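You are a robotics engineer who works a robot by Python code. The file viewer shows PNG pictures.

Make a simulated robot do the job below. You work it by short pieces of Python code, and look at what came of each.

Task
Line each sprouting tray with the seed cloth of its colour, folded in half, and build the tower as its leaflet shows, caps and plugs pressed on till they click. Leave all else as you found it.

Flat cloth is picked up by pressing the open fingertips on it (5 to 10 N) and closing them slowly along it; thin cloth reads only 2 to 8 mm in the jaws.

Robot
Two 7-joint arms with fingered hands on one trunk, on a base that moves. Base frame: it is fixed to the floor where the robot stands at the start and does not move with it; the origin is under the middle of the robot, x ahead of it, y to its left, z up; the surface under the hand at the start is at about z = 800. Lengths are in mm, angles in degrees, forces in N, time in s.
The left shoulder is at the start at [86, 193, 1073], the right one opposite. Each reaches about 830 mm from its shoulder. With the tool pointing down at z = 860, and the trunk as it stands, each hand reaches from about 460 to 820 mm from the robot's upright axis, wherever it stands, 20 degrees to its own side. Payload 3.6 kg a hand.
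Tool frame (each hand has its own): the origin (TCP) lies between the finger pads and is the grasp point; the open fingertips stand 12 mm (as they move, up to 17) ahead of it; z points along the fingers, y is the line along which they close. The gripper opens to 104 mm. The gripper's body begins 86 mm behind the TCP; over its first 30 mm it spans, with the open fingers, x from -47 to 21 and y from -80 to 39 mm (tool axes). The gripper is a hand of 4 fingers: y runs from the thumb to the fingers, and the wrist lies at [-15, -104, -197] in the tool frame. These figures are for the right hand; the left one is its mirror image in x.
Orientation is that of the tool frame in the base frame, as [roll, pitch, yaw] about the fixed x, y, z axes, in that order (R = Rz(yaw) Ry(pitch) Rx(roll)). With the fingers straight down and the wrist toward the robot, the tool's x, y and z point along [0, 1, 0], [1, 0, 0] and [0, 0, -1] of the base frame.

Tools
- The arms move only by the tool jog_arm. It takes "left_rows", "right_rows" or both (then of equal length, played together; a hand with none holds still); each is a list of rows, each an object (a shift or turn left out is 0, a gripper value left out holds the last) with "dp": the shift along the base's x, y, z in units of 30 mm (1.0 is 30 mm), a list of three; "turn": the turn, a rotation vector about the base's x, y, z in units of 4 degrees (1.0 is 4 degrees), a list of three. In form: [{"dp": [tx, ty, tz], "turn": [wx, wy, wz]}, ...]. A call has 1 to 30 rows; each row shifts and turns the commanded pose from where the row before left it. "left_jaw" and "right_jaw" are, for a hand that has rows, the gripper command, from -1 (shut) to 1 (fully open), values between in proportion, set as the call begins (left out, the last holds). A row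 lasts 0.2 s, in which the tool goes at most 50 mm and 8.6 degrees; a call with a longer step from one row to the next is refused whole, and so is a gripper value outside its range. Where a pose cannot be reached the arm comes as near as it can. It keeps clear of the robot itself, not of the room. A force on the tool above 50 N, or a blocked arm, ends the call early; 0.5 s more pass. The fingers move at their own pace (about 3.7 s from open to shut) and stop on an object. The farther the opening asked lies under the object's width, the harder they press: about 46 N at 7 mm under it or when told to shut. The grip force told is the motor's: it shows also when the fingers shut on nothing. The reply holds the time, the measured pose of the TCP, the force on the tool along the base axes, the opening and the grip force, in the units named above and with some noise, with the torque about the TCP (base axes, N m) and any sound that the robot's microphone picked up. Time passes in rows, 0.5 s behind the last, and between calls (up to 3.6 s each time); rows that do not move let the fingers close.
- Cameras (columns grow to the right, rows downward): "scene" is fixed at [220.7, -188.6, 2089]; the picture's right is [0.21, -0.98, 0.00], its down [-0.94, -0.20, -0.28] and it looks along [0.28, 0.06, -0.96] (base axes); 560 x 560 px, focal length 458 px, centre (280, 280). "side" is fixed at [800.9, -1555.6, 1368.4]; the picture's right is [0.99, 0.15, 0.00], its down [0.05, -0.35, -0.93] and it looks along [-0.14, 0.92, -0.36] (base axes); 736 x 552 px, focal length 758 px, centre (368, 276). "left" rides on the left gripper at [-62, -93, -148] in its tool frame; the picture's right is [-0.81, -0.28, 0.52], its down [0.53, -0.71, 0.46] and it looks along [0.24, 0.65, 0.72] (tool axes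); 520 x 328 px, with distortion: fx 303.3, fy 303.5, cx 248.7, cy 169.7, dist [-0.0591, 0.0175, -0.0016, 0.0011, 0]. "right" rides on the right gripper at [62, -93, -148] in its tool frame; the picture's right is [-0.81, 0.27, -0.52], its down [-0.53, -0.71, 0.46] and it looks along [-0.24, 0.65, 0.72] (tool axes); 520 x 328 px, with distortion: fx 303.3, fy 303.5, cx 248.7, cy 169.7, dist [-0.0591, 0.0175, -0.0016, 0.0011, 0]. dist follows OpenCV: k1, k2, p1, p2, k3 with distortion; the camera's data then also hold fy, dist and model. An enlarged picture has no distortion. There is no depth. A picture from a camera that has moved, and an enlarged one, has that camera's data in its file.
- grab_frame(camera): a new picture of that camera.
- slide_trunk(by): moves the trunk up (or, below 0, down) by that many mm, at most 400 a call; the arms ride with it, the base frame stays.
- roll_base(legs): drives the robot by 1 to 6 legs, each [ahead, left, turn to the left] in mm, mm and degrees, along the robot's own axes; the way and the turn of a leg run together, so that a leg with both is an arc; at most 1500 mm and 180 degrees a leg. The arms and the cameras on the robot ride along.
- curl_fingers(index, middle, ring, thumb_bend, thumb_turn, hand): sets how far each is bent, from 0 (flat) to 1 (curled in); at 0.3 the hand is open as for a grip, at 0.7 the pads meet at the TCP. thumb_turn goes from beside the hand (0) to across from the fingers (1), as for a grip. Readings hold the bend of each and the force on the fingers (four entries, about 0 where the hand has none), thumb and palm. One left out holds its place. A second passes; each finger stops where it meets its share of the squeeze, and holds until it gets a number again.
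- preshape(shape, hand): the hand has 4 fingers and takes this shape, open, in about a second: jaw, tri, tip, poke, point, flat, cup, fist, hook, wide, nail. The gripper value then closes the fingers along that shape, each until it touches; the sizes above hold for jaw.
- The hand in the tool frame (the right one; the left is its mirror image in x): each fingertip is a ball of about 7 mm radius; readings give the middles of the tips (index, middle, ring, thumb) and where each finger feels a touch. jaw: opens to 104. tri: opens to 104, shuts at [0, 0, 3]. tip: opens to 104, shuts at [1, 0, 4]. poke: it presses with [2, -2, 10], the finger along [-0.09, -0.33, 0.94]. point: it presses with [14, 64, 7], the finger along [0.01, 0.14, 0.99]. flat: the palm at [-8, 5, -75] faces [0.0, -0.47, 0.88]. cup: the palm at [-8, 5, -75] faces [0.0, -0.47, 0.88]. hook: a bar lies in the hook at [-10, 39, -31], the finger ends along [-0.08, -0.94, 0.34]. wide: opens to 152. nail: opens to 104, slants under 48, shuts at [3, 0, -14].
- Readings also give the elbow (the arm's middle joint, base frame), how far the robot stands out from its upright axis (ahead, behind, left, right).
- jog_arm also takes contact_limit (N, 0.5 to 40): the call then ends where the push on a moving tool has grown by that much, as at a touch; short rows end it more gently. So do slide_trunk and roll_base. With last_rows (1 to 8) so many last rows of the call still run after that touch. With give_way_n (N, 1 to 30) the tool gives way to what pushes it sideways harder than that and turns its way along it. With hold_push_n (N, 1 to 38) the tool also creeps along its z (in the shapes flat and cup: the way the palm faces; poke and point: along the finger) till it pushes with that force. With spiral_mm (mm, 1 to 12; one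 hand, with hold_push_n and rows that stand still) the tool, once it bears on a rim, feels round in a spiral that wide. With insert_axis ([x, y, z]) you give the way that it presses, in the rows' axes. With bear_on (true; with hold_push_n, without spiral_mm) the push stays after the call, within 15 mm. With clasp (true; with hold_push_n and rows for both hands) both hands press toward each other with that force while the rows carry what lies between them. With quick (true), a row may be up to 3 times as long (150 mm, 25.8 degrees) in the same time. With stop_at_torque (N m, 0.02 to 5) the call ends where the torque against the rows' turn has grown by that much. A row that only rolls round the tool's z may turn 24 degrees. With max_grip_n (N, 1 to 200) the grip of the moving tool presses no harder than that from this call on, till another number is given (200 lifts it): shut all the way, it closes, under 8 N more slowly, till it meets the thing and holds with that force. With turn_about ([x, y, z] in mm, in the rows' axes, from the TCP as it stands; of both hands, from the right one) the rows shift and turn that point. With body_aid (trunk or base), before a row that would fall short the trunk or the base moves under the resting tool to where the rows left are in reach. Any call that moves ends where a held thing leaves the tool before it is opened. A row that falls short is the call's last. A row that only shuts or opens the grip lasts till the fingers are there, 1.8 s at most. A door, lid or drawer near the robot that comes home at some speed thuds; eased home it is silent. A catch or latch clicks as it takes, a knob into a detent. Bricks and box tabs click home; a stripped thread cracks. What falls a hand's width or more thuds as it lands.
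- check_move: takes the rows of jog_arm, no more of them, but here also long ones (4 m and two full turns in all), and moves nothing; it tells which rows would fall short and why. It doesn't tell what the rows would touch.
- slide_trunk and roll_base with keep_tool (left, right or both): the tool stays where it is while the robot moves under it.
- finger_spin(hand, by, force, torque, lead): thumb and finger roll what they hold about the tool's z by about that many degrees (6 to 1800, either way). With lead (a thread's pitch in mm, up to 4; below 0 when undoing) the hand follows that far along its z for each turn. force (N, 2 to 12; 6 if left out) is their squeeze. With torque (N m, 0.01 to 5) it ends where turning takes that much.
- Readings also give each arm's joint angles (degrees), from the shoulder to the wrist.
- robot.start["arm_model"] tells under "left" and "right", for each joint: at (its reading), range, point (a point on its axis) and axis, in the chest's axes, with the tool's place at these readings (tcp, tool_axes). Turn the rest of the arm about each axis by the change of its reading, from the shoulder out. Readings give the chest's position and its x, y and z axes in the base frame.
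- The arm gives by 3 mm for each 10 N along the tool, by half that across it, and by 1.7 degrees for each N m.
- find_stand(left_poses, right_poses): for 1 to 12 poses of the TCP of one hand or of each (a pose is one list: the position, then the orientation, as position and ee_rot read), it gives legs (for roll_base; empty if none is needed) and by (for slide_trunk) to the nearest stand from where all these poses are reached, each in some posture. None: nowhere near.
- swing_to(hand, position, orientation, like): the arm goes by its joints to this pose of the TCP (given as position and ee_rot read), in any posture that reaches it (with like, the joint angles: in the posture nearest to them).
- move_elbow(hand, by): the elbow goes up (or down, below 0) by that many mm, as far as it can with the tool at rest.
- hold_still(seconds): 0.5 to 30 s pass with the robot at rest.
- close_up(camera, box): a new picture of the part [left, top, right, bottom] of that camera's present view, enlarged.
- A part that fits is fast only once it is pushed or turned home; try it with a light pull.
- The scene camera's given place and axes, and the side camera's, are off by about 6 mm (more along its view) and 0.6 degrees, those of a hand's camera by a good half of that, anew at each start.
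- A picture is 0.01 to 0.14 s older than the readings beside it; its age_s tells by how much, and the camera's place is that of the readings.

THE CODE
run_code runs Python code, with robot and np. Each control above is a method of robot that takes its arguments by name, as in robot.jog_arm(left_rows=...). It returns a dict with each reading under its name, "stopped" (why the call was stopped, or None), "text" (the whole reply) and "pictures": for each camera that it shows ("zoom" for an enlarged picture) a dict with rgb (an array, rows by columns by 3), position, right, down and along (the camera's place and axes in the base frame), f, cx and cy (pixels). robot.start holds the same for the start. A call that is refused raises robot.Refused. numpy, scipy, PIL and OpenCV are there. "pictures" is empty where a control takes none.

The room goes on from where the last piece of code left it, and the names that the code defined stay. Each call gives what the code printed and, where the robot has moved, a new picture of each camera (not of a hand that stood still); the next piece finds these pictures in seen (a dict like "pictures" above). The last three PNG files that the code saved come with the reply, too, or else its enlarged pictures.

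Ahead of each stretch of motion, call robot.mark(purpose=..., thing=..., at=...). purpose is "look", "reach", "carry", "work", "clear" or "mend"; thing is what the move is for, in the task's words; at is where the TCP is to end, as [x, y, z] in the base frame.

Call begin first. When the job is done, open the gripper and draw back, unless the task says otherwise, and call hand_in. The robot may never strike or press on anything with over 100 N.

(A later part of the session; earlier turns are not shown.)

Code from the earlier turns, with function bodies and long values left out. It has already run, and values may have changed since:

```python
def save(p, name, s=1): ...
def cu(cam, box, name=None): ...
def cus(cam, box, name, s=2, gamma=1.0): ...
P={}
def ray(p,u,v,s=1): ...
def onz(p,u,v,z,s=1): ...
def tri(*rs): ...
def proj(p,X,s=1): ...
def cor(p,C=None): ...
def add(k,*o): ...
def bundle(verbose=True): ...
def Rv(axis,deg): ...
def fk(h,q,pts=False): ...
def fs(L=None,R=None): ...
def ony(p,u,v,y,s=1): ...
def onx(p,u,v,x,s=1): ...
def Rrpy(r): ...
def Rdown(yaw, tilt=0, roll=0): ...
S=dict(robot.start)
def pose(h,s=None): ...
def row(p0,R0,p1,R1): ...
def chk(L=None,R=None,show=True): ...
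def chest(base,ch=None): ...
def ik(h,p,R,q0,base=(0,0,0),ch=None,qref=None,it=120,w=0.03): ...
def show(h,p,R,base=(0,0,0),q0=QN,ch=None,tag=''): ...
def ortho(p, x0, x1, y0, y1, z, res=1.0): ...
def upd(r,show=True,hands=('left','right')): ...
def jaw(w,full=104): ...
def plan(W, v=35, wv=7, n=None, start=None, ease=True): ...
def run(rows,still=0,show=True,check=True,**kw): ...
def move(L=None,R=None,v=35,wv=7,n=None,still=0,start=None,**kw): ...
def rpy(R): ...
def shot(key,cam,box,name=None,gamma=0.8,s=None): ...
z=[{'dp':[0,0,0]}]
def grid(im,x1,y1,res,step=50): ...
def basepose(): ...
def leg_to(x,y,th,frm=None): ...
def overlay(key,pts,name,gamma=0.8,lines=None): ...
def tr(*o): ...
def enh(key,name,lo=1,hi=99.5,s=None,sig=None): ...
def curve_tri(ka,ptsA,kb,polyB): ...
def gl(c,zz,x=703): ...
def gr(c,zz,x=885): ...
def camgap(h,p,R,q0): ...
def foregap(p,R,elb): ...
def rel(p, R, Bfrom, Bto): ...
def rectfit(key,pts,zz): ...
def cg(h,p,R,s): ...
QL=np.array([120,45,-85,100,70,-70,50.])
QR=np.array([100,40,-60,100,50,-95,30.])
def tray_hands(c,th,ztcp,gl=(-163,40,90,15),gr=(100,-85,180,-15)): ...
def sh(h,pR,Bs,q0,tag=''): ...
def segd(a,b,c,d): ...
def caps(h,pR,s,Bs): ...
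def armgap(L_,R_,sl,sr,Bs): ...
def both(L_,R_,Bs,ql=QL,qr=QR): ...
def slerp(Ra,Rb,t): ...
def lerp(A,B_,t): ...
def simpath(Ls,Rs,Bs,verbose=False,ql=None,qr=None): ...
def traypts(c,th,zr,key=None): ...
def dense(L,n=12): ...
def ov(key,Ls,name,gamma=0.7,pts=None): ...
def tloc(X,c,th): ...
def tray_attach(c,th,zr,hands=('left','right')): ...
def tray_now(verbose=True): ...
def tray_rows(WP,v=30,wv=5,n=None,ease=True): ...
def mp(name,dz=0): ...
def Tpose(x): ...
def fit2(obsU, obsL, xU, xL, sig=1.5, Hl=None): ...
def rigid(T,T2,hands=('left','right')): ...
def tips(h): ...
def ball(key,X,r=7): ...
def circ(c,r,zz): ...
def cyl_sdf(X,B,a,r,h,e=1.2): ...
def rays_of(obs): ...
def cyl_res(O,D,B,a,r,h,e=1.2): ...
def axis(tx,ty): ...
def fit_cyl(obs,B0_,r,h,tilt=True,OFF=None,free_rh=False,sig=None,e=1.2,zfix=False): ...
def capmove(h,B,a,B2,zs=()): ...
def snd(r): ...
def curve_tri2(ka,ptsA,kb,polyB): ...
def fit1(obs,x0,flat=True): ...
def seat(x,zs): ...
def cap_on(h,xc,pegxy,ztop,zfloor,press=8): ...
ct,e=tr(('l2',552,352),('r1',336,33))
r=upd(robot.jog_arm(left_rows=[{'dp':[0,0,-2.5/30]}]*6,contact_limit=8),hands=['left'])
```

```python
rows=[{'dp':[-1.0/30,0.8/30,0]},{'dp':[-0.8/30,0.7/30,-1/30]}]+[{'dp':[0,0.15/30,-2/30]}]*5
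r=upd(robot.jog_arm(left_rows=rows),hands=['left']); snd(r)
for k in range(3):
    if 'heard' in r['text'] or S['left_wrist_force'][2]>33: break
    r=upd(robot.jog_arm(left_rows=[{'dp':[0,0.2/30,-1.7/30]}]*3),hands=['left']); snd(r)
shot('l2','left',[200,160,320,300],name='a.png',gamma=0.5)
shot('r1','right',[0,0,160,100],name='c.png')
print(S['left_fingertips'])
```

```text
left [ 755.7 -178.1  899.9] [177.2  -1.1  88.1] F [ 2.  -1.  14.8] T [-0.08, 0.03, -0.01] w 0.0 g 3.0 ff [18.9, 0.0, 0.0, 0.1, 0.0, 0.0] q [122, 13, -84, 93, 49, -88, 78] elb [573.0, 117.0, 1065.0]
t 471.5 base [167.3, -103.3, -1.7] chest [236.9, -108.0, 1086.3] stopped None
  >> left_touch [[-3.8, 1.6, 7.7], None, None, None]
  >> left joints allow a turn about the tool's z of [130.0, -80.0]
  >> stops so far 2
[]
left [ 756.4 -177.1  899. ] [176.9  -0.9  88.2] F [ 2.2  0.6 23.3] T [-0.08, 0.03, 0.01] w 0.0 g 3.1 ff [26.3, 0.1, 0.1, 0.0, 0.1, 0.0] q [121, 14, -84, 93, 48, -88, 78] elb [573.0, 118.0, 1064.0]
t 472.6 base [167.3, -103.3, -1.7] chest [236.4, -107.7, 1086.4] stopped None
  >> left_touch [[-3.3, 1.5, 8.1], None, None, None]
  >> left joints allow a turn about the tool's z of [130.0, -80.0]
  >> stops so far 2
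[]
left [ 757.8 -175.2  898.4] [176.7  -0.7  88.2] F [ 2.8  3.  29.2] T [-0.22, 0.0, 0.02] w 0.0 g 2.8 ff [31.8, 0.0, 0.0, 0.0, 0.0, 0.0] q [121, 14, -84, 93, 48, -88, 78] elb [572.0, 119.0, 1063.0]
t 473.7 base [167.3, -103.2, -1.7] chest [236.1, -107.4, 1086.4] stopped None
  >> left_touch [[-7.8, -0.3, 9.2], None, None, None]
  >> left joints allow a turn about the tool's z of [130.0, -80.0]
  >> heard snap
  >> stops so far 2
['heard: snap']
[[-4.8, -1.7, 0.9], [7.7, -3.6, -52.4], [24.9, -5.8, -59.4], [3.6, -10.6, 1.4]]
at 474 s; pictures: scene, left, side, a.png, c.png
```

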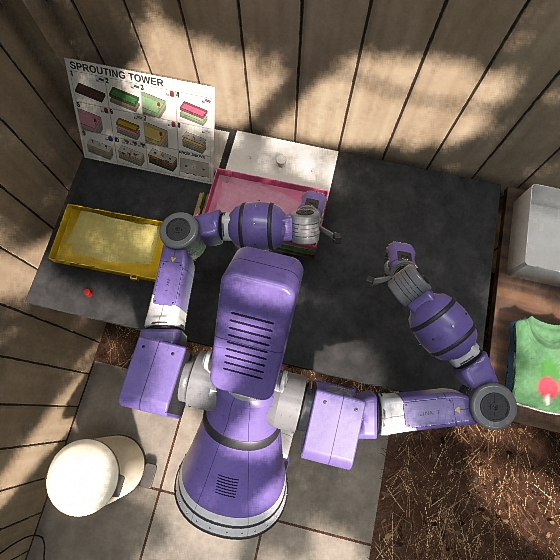

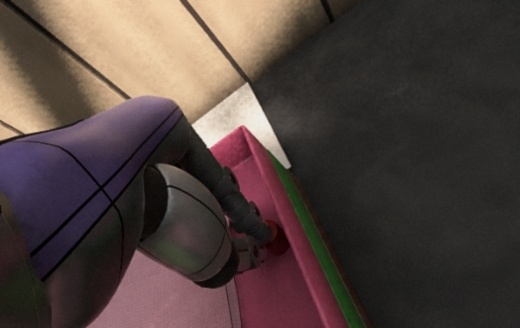

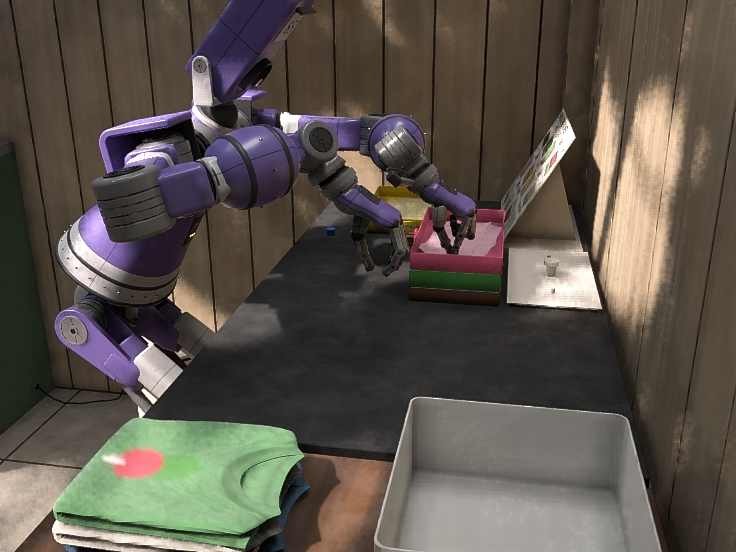

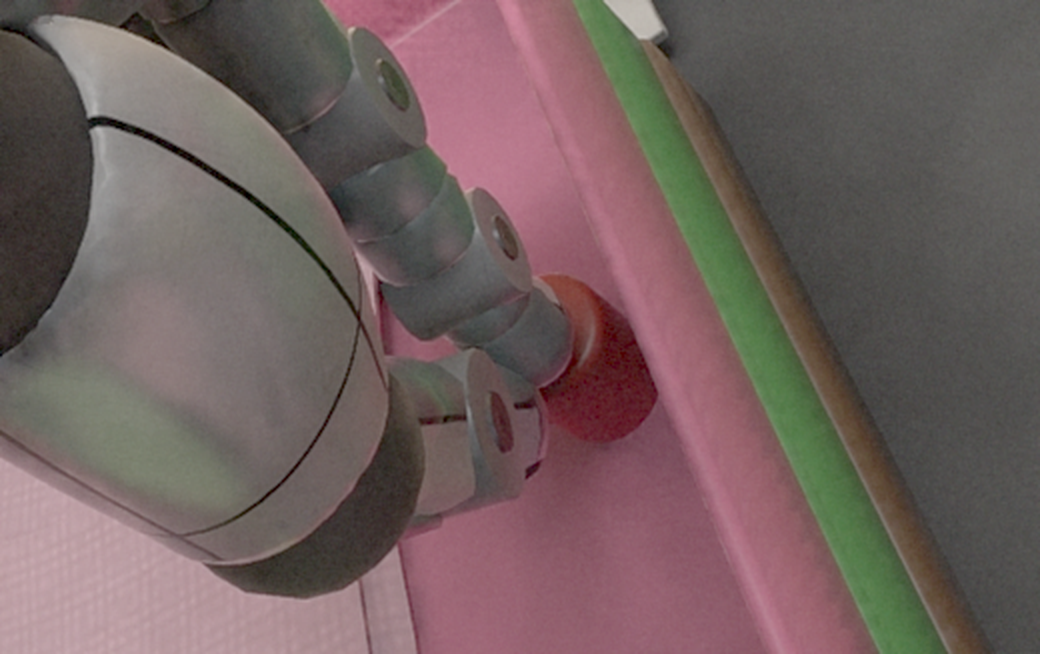

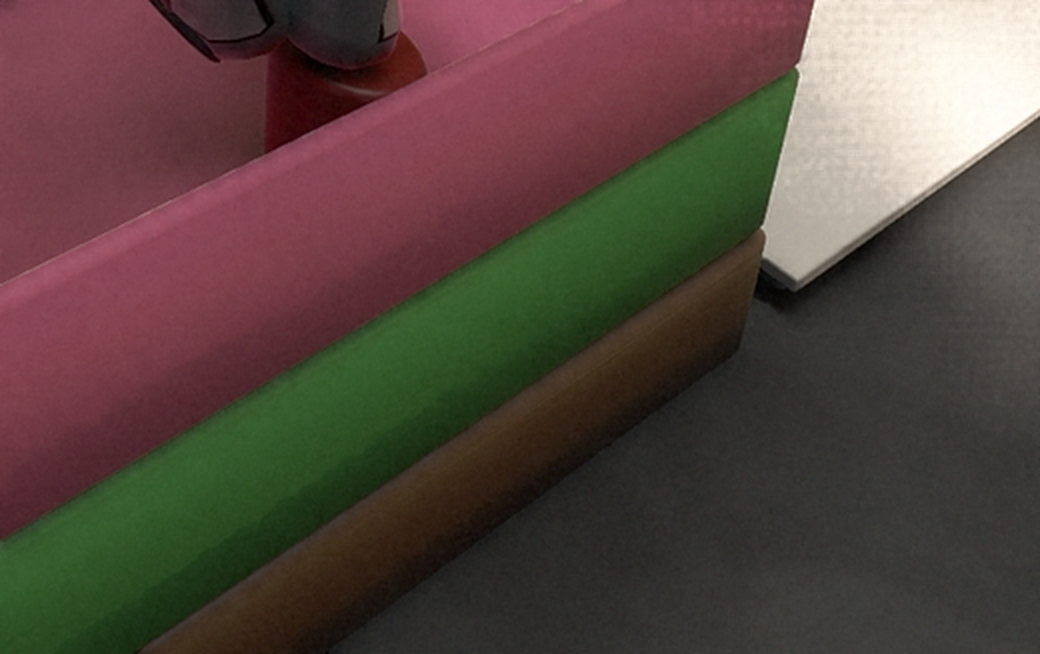

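```python
shot('ys','scene',[40,190,190,300],name='a.png')
yc0=(592,386); ya0=-89.5
for rl,rr in [(0,15),(-10,15),(0,0)]:
  GLy=(-108,-85,180,rl); GRy=(120,85,180,rr)
  for Bs in [(135,-10,6),(120,10,8),(150,0,10)]:
    print(Bs,rl,rr); both(*tray_hands(yc0,ya0,830,GLy,GRy),Bs); both(*tray_hands((761,-33.5),-91.5,921,GLy,GRy),Bs)
  break
for Bs in [(135,-10,6),(120,10,8),(150,0,10),(150,-30,3)]:
    sh('left',(np.array([757,-179,917.]),Rdown(85)),Bs,QL,tag=str(Bs)); sh('right',(np.array([757,-179,917.]),Rdown(88)),Bs,QR)
```

```text
(135, -10, 6) 0 15
 l [506. 493. 830.] q [100, 105, -80, 114, 87, -38, 5] err 0.0 marg 30 d 378 elb [122, 493, 1100] cam (-20, 90)
 r [678. 267. 830.] q [107, -9, -79, 73, 34, -81, 90] err 0.0 marg 14 d 518 elb [522, -83, 989] cam (-85, 36)
     gap (180, 'palm', 'cam')
 l [679.  77. 921.] q [126, 32, -83, 111, 59, -84, 71] err 0.0 marg 31 d 389 elb [464, 360, 1083] cam (-68, 61)
 r [ 843. -156.  921.] q [108, 43, -56, 80, 60, -72, 43] err 0.0 marg 43 d 498 elb [500, -360, 1018] cam (-45, 80)
     gap (180, 'palm', 'cam')
(120, 10, 8) 0 15
 l [506. 493. 830.] q [98, 99, -76, 115, 81, -41, 13] err 0.0 marg 29 d 372 elb [119, 520, 1089] cam (-25, 88)
 r [678. 267. 830.] q [106, -3, -77, 77, 33, -82, 89] err 0.0 marg 20 d 506 elb [519, -82, 982] cam (-84, 38)
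     gap (180, 'palm', 'cam')
 l [679.  77. 921.] q [126, 25, -84, 104, 58, -83, 70] err 0.0 marg 32 d 416 elb [457, 357, 1084] cam (-68, 62)
 r [ 843. -156.  921.] q [107, 45, -54, 76, 62, -71, 38] err 0.0 marg 44 d 508 elb [489, -340, 1019] cam (-39, 83)
     gap (180, 'palm', 'cam')
(150, 0, 10) 0 15
 l [506. 493. 830.] q [98, 102, -77, 117, 83, -40, 9] err 0.0 marg 27 d 366 elb [120, 506, 1094] cam (-22, 89)
 r [678. 267. 830.] q [106, -2, -79, 83, 33, -86, 94] err 0.0 marg 21 d 487 elb [554, -86, 980] cam (-84, 38)
     gap (180, 'palm', 'cam')
 l [679.  77. 921.] q [127, 26, -84, 110, 59, -85, 73] err 0.0 marg 30 d 392 elb [471, 363, 1088] cam (-70, 60)
 r [ 843. -156.  921.] q [105, 53, -55, 88, 63, -72, 46] err 0.0 marg 43 d 472 elb [507, -371, 1020] cam (-48, 78)
     gap (180, 'palm', 'cam')
(135, -10, 6) l [ 757. -179.  917.] q [126, -20, -84, 48, 56, -76, 60] err 0.0 marg 3 d 572 elb [496, 86, 1087] cam (-62, 68)
 r [ 757. -179.  917.] q [113, 53, -68, 105, 56, -84, 55] err 0.0 marg 31 d 413 elb [470, -404, 1043] cam (-53, 75)
(120, 10, 8) l [ 757. -179.  917.] q [128, -23, -84, 30, 59, -71, 52] err 101.2 marg 0 d 595 elb [472, 104, 1093] cam (-62, 67)
 r [ 757. -179.  917.] q [111, 57, -65, 102, 57, -82, 51] err 0.0 marg 33 d 422 elb [454, -388, 1041] cam (-49, 78)
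(150, 0, 10) l [ 757. -179.  917.] q [128, -23, -85, 44, 58, -75, 60] err 48.6 marg 0 d 578 elb [498, 106, 1092] cam (-65, 65)
 r [ 757. -179.  917.] q [110, 63, -65, 112, 58, -84, 57] err 0.0 marg 31 d 386 elb [475, -409, 1045] cam (-54, 74)
(150, -30, 3) l [ 757. -179.  917.] q [126, -9, -85, 65, 56, -80, 67] err 0.0 marg 14 d 537 elb [533, 107, 1087] cam (-67, 63)
 r [ 757. -179.  917.] q [115, 48, -71, 106, 55, -85, 59] err 0.0 marg 30 d 409 elb [486, -418, 1047] cam (-57, 72)
at 474 s; pictures: a.png
```

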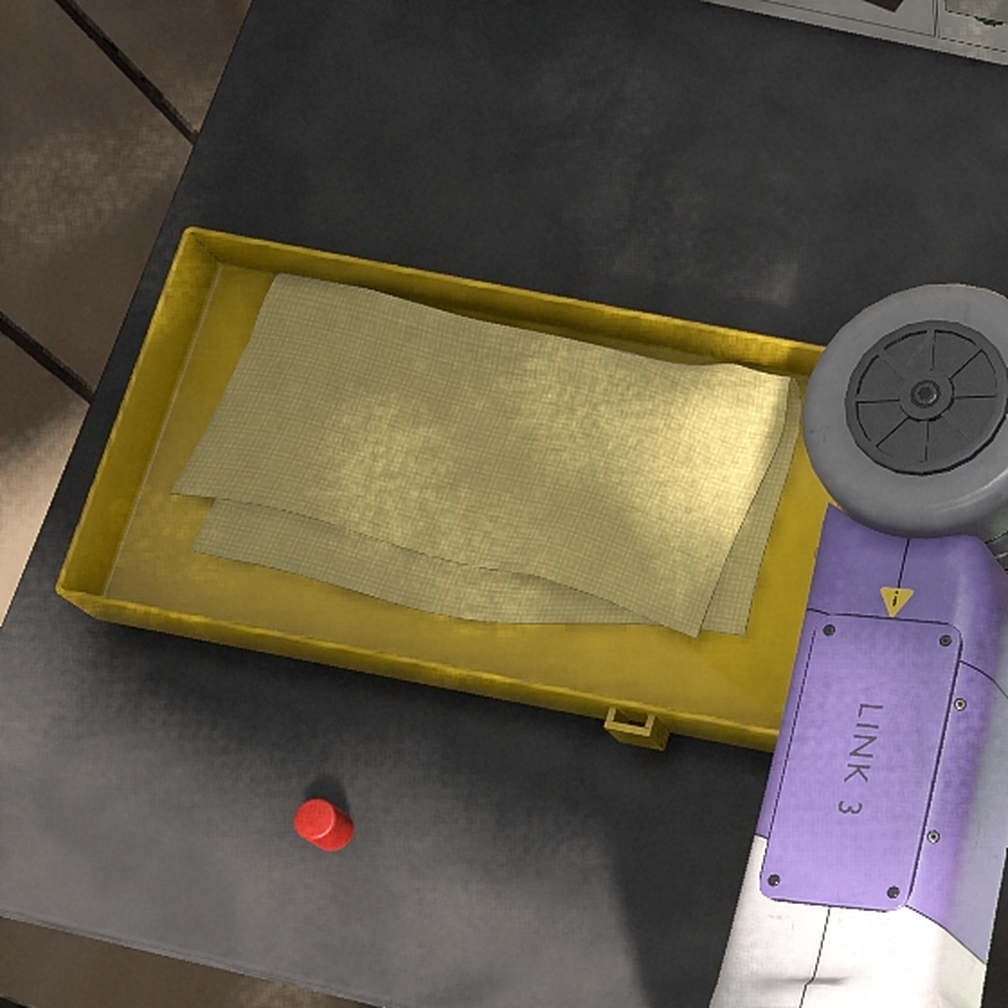

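```python
robot.mark(purpose='clear',thing='red cap',at=[757,-178,940])
r=upd(robot.jog_arm(left_rows=[{'dp':[0,-0.6/30,9/30]}]*2+[{'dp':[0,0,15/30]}]*3),hands=['left'])
shot('l2','left',[200,160,320,320],name='b.png',gamma=0.5); shot('r1','right',[0,0,160,100],name='c.png')
r=upd(robot.preshape(shape='jaw',hand='left'),False)
By=(145,-20,4)
robot.mark(purpose='reach',thing='yellow sprouting tray',at=[507,493,829])
r=upd(robot.roll_base(legs=[leg_to(*By)]))
shot('ys2','scene',[40,190,190,300],name='a.png')
```

```text
left [ 755.2 -176.5  943. ] [177.9  -1.5  88. ] F [ 0.6 -0.2 -0.3] T [0.02, 0.06, 0.0] w 1.4 g 0.2 ff [0.1, 0.0, 0.0, 0.1, 0.0, 0.1] q [126, 13, -81, 92, 54, -92, 75] elb [573.0, 114.0, 1090.0]
t 475.9 base [167.3, -103.3, -1.7] chest [238.2, -108.1, 1084.3] stopped None
  >> left joints allow a turn about the tool's z of [120.0, -80.0]
  >> stops so far 2
left [737.5 -31.5 943.1] [177.9  -1.3  93.7] F [0.3 0.2 0. ] T [0.0, 0.05, 0.0] w 101.0 g 0.1 ff [0.0, 0.0, 0.0, 0.1, 0.0, 0.0] q [126, 13, -81, 92, 54, -92, 75] elb [527.0, 238.0, 1090.0]
right [ 644.4 -255.5  941.2] [179.9   0.2  95.6] F [-0.6  0.3  0.3] T [-0.04, -0.06, -0.02] w 17.6 g 0.1 ff [0.0, 0.0, 0.0, 0.1, 0.0, 0.0] q [135, 78, -88, 129, 71, -74, 52] elb [357.0, -500.0, 1092.0]
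t 478.1 base [145.6, -21.1, 3.9] chest [216.2, -15.1, 1084.3] stopped None
  >> stops so far 2
at 478 s; pictures: scene, right, left, side, b.png, c.png, a.png
```

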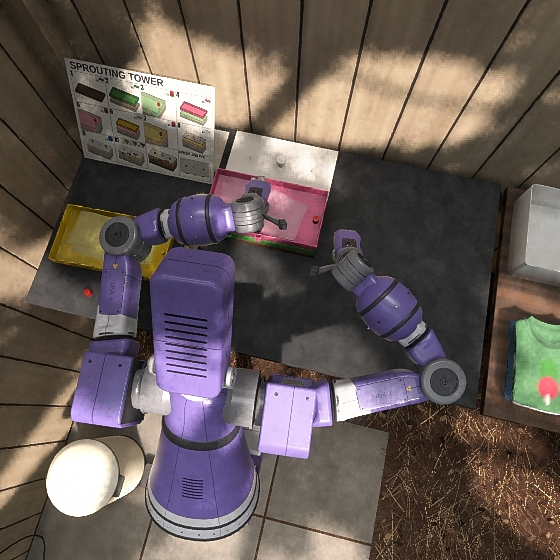

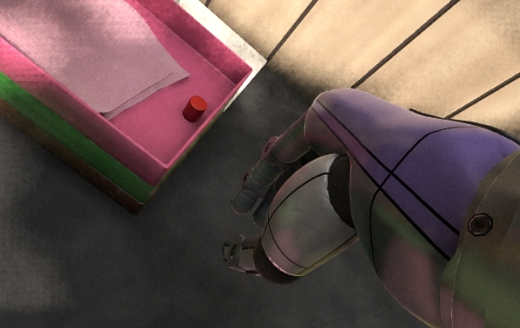

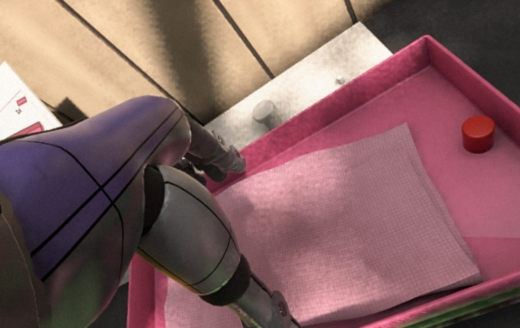

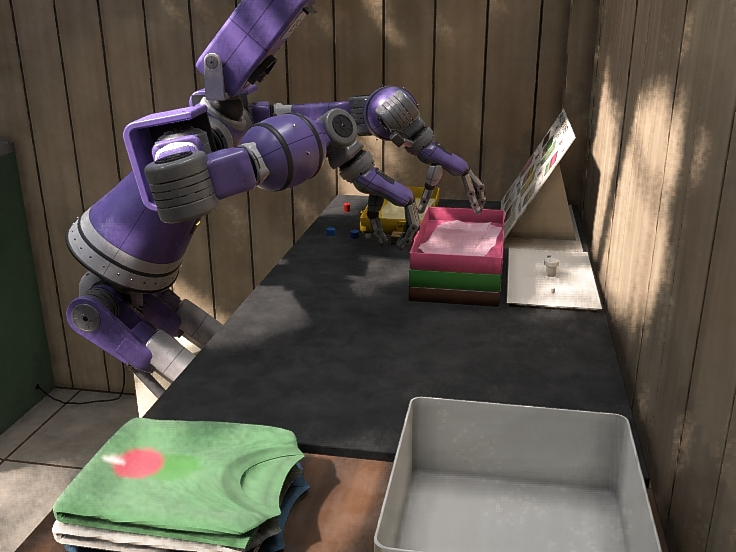

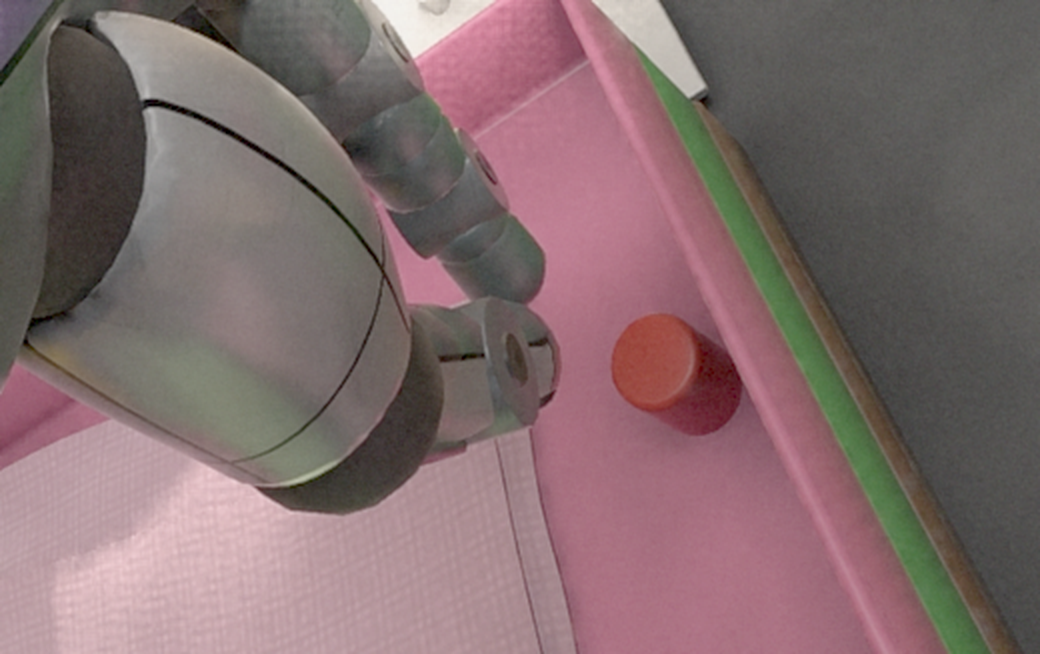

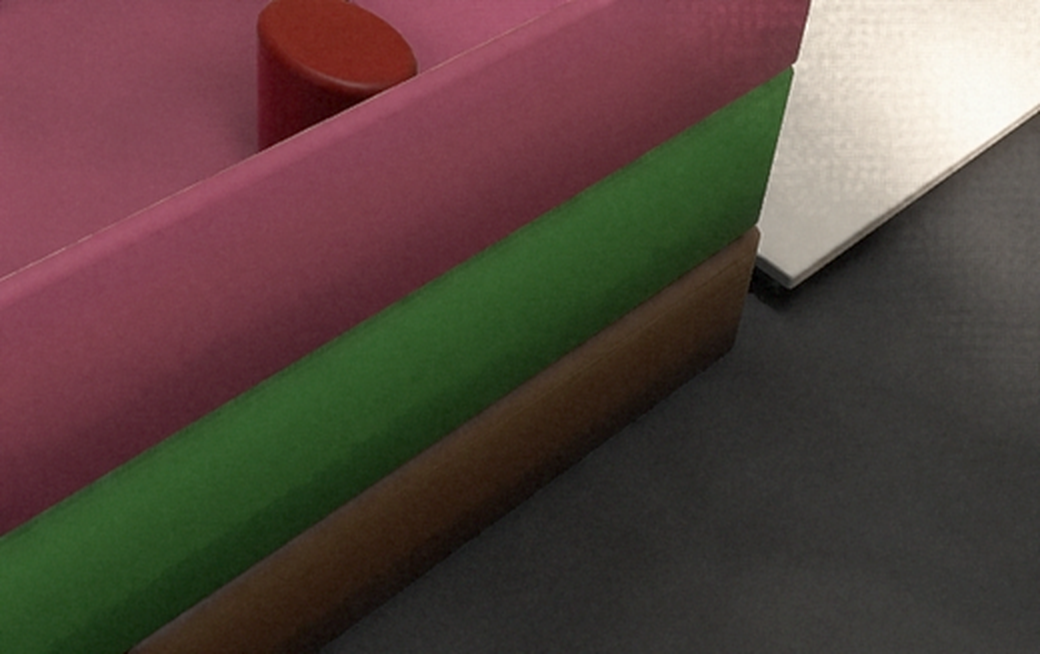

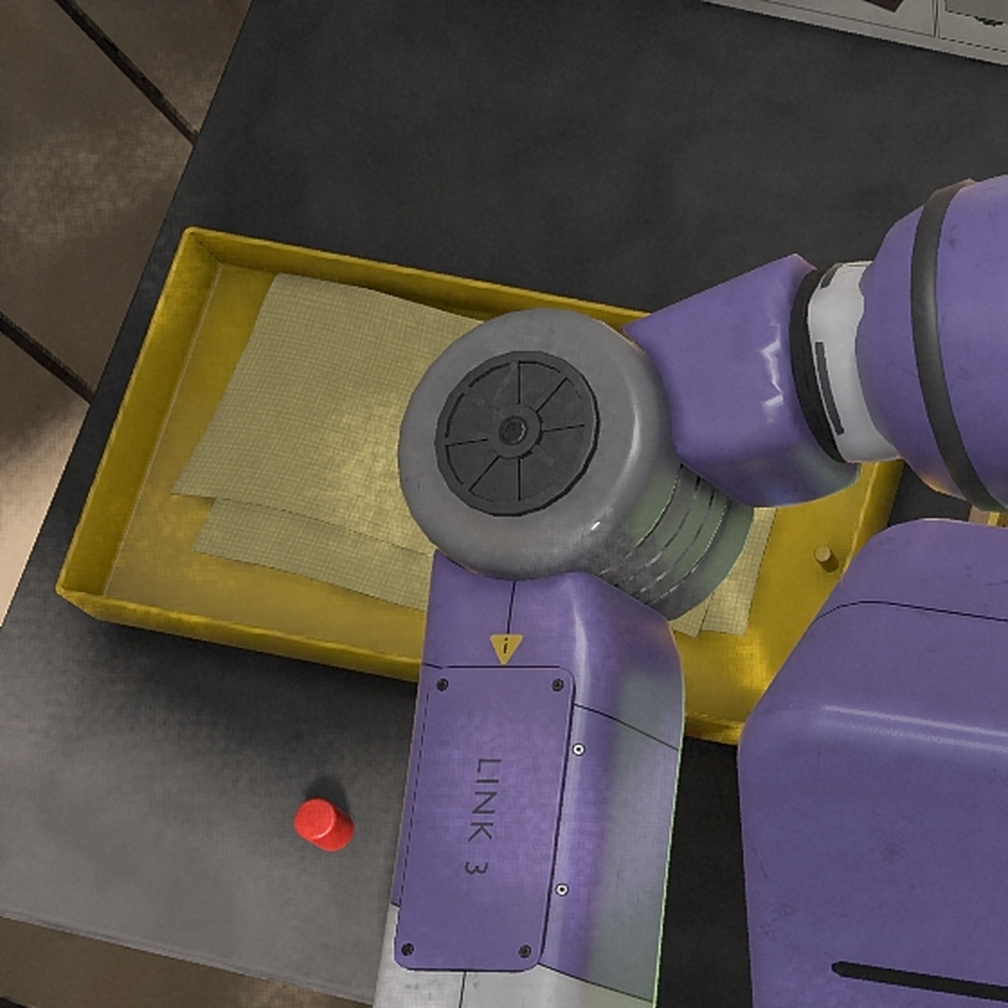

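```python
print(tr(('l2',655,361),('r1',338,42)))
shot('r3','right',[165,80,225,135],name='c.png',gamma=0.6)
xy=fit1([('ys',186,226,mp('RL')),('ys',54,594,mp('FL')),('ys',826,346,(mp('RL'),mp('RR'))),('cp',0,0,None)][:3]+[('ys',775,728,(mp('FL'),mp('FR')))],[592,386,841,-89.5])
yc0=xy[:2]; ya0=xy[2]
for nm,(u,v) in dict(farR=(797,378),topR=(789,377)).items(): print(nm,tloc(onz(cor(P['ys']),u,v,818,1.8),yc0,ya0))
GLy=(-106,-85.2,180,0); GRy=(124,85.2,180,15)
B0=basepose(); l0,r0=pose('left'),pose('right'); Lh,Rh=tray_hands(yc0,ya0,872,GLy,GRy)
Ls=[(np.array([665,130,945.]),slerp(l0[1],Lh[1],0.3)),(np.array([545,400,925.]),slerp(l0[1],Lh[1],0.8)),Lh]
Rs=[(np.array([645,-110,945.]),slerp(r0[1],Rh[1],0.3)),(np.array([665,175,930.]),slerp(r0[1],Rh[1],0.8)),Rh]
simpath(Ls+[tray_hands(yc0,ya0,829,GLy,GRy)[0]],Rs+[tray_hands(yc0,ya0,829,GLy,GRy)[1]],B0)
r=chk(Ls,Rs)
if 'every row' in r['text']:
    r=move(L=Ls,R=Rs,v=42,left_jaw=jaw(18),right_jaw=jaw(18))
    shot('l1','left',[150,60,520,328]); ov('l1',[traypts(yc0,ya0,841)],'a.png')
    shot('r1','right',[0,60,370,328]); ov('r1',[traypts(yc0,ya0,841)],'b.png')
```

```text
(array([ 756.51, -179.13,  888.02]), array([0.2, 0.2]))
fit [592.48 387.38 -89.48] max res 0.8
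farR [111.6  77.5 818. ]
topR [108.   77.3 818. ]
L [665.0, 130.0, 945.0] [127, 46, -80, 121, 61, -89, 72] e0 R [645.0, -110.0, 945.0] [127, 53, -79, 129, 65, -86, 77] e0 (90, 'cam', 'cam') elb [440, 398, 1090] [471, -423, 1090]
L [545.0, 400.0, 925.0] [108, 103, -67, 126, 82, -60, 25] e0 R [665.0, 175.0, 930.0] [128, 3, -85, 93, 56, -86, 97] e0 (139, 'cam', 'cam') elb [160, 484, 1095] [555, -171, 1094]
L [506.0, 493.0, 872.0] [102, 112, -76, 114, 96, -44, -1] e0 R [679.0, 264.0, 872.0] [118, -13, -86, 71, 46, -79, 94] e0 (182, 'palm', 'cam') elb [118, 471, 1114] [533, -88, 1044]
L [506.0, 493.0, 829.0] [93, 111, -77, 113, 94, -33, -1] e0 R [679.0, 264.0, 829.0] [111, -13, -85, 70, 39, -78, 94] e0 (182, 'palm', 'cam') elb [130, 474, 1121] [527, -88, 1008]
every row is in reach
left fingertips at the last pose, as now bent (base frame): [[563.0, 485.0, 868.0], [565.0, 503.0, 868.0], [565.0, 519.0, 872.0], [447.0, 490.0, 870.0]]
right fingertips at the last pose, as now bent (base frame): [[694.0, 269.0, 869.0], [694.0, 253.0, 865.0], [695.0, 236.0, 864.0], [664.0, 263.0, 869.0]]
left [506.5 491.  872.3] [-179.8   -0.3   90.8] F [ 0.3 -0.1  0.3] T [0.02, 0.06, 0.0] w 19.5 g 0.1 ff [0.1, 0.0, 0.1, 0.0, 0.1, 0.0] q [117, 112, -86, 114, 91, -50, 0] elb [115.0, 471.0, 1087.0]
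right [678.5 262.4 871.5] [-179.8  -15.1   90.3] F [-0.2 -0.3 -0.6] T [0.07, -0.07, 0.0] w 19.5 g 0.0 ff [0.1, 0.0, 0.1, 0.1, 0.1, 0.0] q [124, -13, -93, 71, 53, -74, 99] elb [536.0, -91.0, 1071.0]
t 482.6 base [145.6, -21.0, 3.9] chest [216.4, -17.0, 1084.6] stopped None
  >> left joints allow a turn about the tool's z of [170.0, -110.0]
  >> right joints allow a turn about the tool's z of [20.0, -60.0]
  >> stops so far 2
at 483 s; pictures: scene, right, left, side, c.png, a.png, b.png
```

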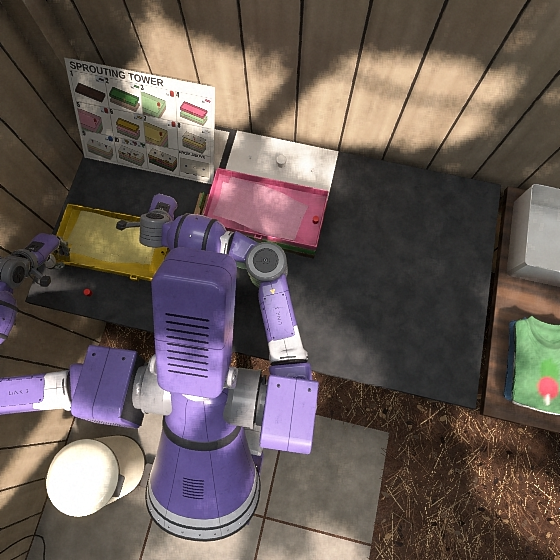

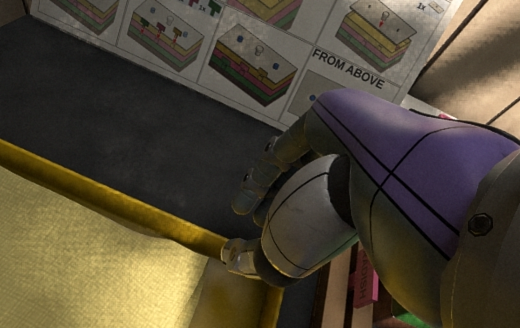

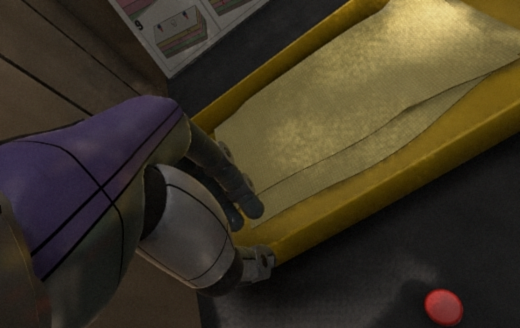

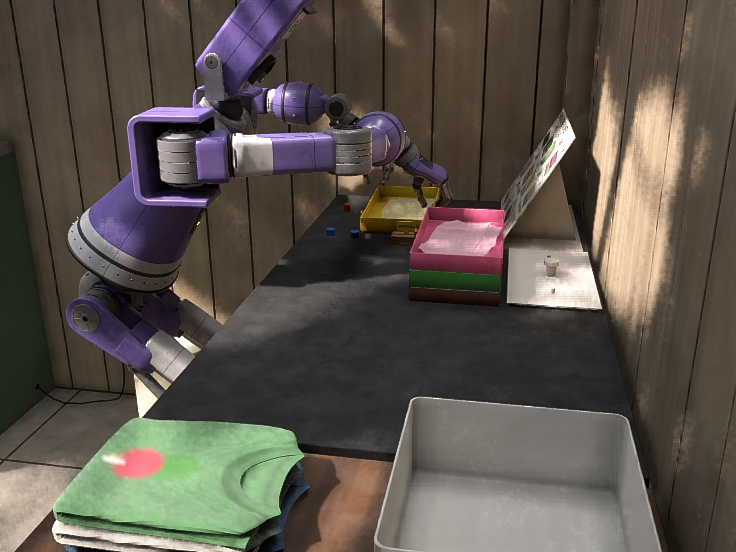

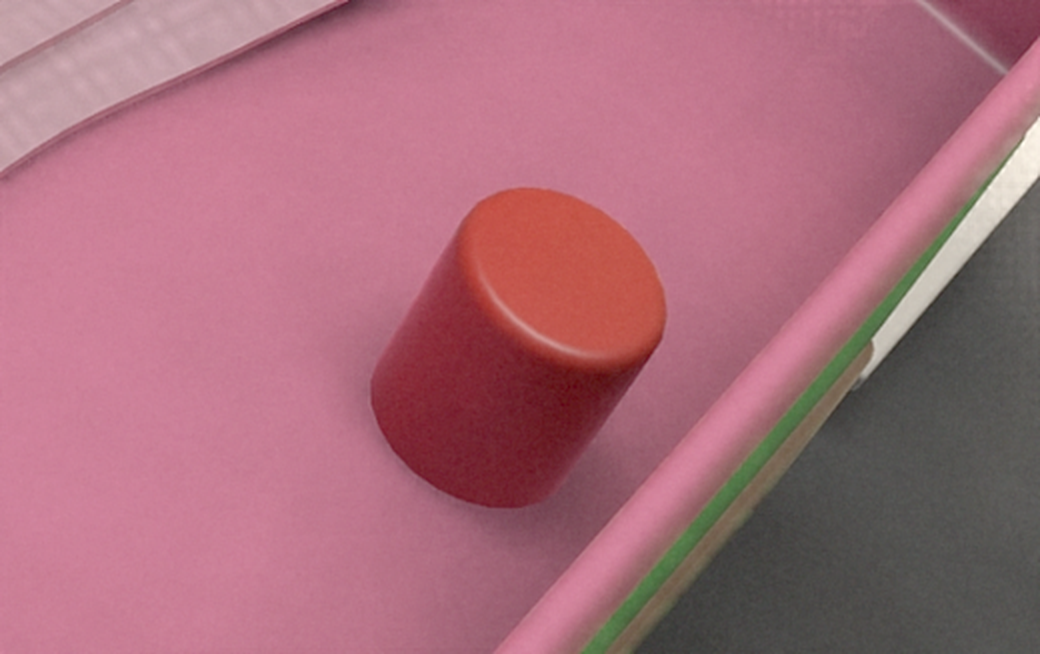

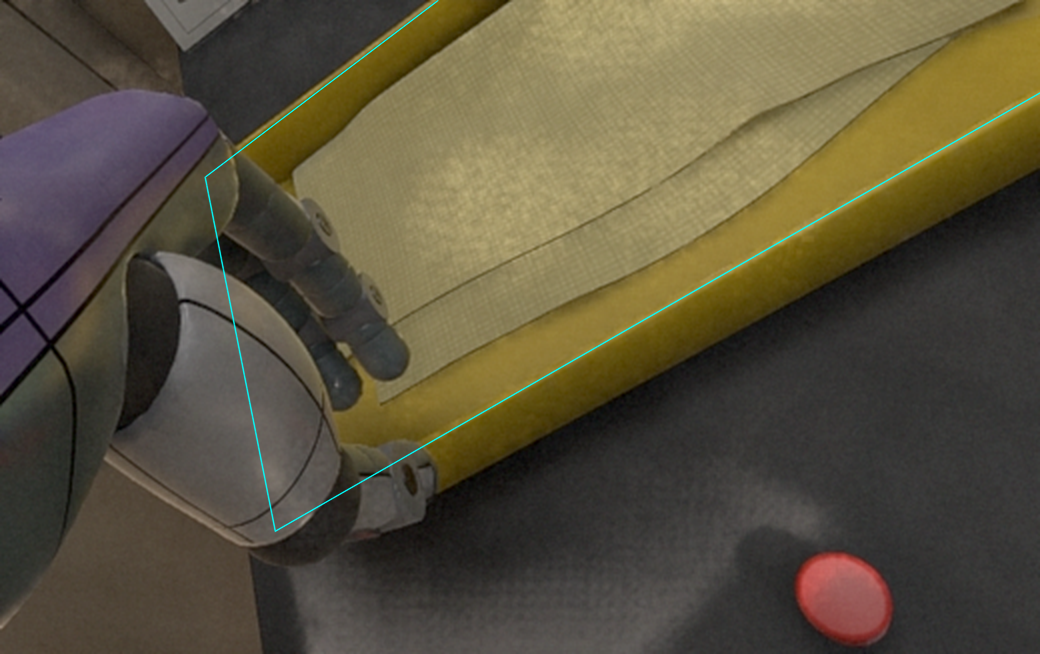

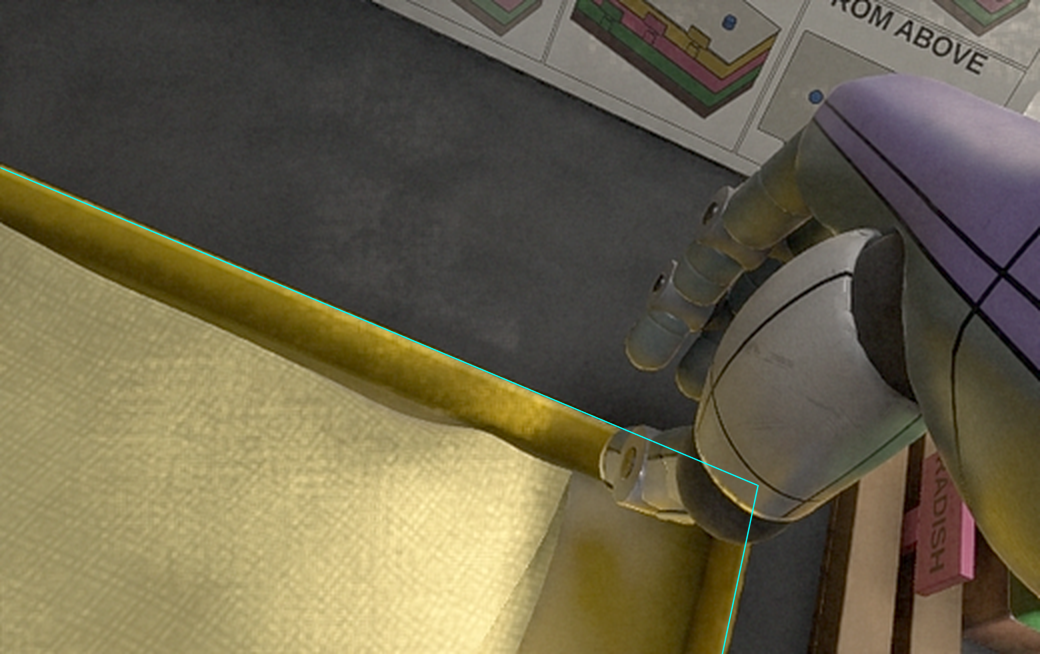

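```python
GRy=(126,85.4,180,15); GLy=(-106,-85.0,180,0)
L2,R2=tray_hands(yc0,ya0,829,GLy,GRy)
r=move(L=[L2],R=[R2],v=12)
if not r['stopped'] and max(np.linalg.norm(S[h+'_wrist_force']) for h in('left','right'))<2.5:
    r=upd(robot.jog_arm(left_rows=z*5,right_rows=z*5,left_jaw=-1,right_jaw=-1,max_grip_n=25))
    if min(S[h+'_finger forces'][4] for h in ('left','right'))>15:
        tray_attach(yc0,ya0,841)
        rows,PS=tray_rows([(yc0[0],yc0[1]-2,890,ya0),(yc0[0]+15,yc0[1]-40,945,ya0),(690,150,965,ya0-1),(760.6,-33.5,960,-91.5)],v=28,wv=4)
        print(len(rows['left'])); simpath(PS['left'][::5]+PS['left'][-1:],PS['right'][::5]+PS['right'][-1:],basepose())
        print(robot.check_move(left_rows=rows['left'],right_rows=rows['right'])['text'][:60])
shot('l1','left',[150,60,520,328]); ov('l1',[traypts(yc0,ya0,841)],'a.png')
shot('r1','right',[0,60,370,328]); ov('r1',[traypts(yc0,ya0,841)],'b.png')
shot('pref','scene',[190,155,340,275],name='c.png')
```

```text
left [506.5 492.5 829.4] [-179.9    0.2   90.3] F [0.6 0.2 0.1] T [-0.03, 0.08, -0.02] w 19.5 g 0.0 ff [0.0, 0.1, 0.0, 0.0, 0.1, 0.1] q [114, 110, -92, 113, 90, -41, -1] elb [121.0, 473.0, 1086.0]
right [679.5 262.4 829.2] [179.8 -15.3  90.6] F [ 0.1 -0.3 -0.3] T [0.06, -0.02, 0.01] w 19.5 g 0.1 ff [0.0, 0.0, 0.1, 0.1, 0.0, 0.0] q [118, -13, -93, 70, 46, -73, 100] elb [534.0, -91.0, 1037.0]
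t 484.2 base [145.6, -21.1, 3.9] chest [216.5, -17.0, 1084.3] stopped None
  >> left joints allow a turn about the tool's z of [170.0, -160.0]
  >> right joints allow a turn about the tool's z of [20.0, -60.0]
  >> stops so far 2
left [506.4 492.7 829.2] [-179.9    0.    90.1] F [-0.5  1.1  0.3] T [0.06, 0.07, -0.12] w 0.0 g 24.6 ff [13.5, 6.6, 4.2, 0.1, 25.3, 0.1] q [114, 110, -92, 113, 90, -41, -2] elb [121.0, 473.0, 1086.0]
right [679.7 262.2 829.1] [179.7 -15.3  90.7] F [ 0.7 -1.5 -0.4] T [0.09, -0.1, 0.11] w 0.0 g 25.2 ff [12.8, 4.9, 5.2, 0.1, 22.2, 0.0] q [118, -13, -93, 71, 46, -73, 99] elb [534.0, -91.0, 1037.0]
t 486.3 base [145.6, -21.1, 3.9] chest [216.5, -16.9, 1084.3] stopped None
  >> left_mean force [0.39, 0.45, 0.38]
  >> left_touch [[-6.7, 1.1, 4.2], [11.8, -0.2, 3.3], [28.7, 0.6, 1.0], [-0.5, -2.0, 3.0]]
  >> right_mean force [0.24, -0.62, -0.23]
  >> right_touch [[6.9, -0.9, 3.7], [-9.6, -0.6, 3.2], [-28.0, -1.4, 1.3], [1.2, -4.3, 2.4]]
  >> left joints allow a turn about the tool's z of [170.0, -160.0]
  >> right joints allow a turn about the tool's z of [20.0, -60.0]
  >> stops so far 2
23
L [506.0, 493.0, 829.0] [98, 110, -81, 113, 93, -36, -1] e0 R [680.0, 262.0, 829.0] [112, -13, -86, 71, 39, -77, 94] e0 (184, 'palm', 'cam') elb [127, 474, 1112] [529, -91, 1010]
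L [517.0, 463.0, 927.0] [101, 111, -63, 117, 96, -53, 6] e0 R [691.0, 232.0, 927.0] [124, -7, -82, 77, 51, -82, 92] e0 (184, 'palm', 'cam') elb [124, 472, 1119] [546, -120, 1076]
L [562.0, 358.0, 949.0] [95, 96, -47, 127, 82, -67, 32] e0 R [734.0, 126.0, 949.0] [125, 11, -79, 88, 55, -81, 86] e0 (184, 'palm', 'cam') elb [197, 489, 1095] [558, -216, 1080]
L [614.0, 237.0, 953.0] [115, 69, -62, 129, 70, -85, 53] e0 R [783.0, 3.0, 953.0] [121, 28, -74, 92, 58, -77, 72] e0 (184, 'palm', 'cam') elb [335, 468, 1063] [542, -308, 1067]
L [660.0, 121.0, 951.0] [126, 46, -77, 121, 64, -88, 67] e0 R [826.0, -114.0, 951.0] [117, 39, -68, 86, 63, -73, 54] e0 (184, 'palm', 'cam') elb [441, 397, 1087] [515, -365, 1053]
L [678.0, 75.0, 948.0] [128, 37, -81, 115, 63, -87, 71] e0 R [843.0, -162.0, 948.0] [115, 42, -64, 81, 65, -71, 46] e0 (184, 'palm', 'cam') elb [472, 360, 1097] [506, -378, 1047]
every row is in reach
left fingertips at the last pose, as n
at 486 s; pictures: scene, right, left, side, a.png, b.png, c.png
```

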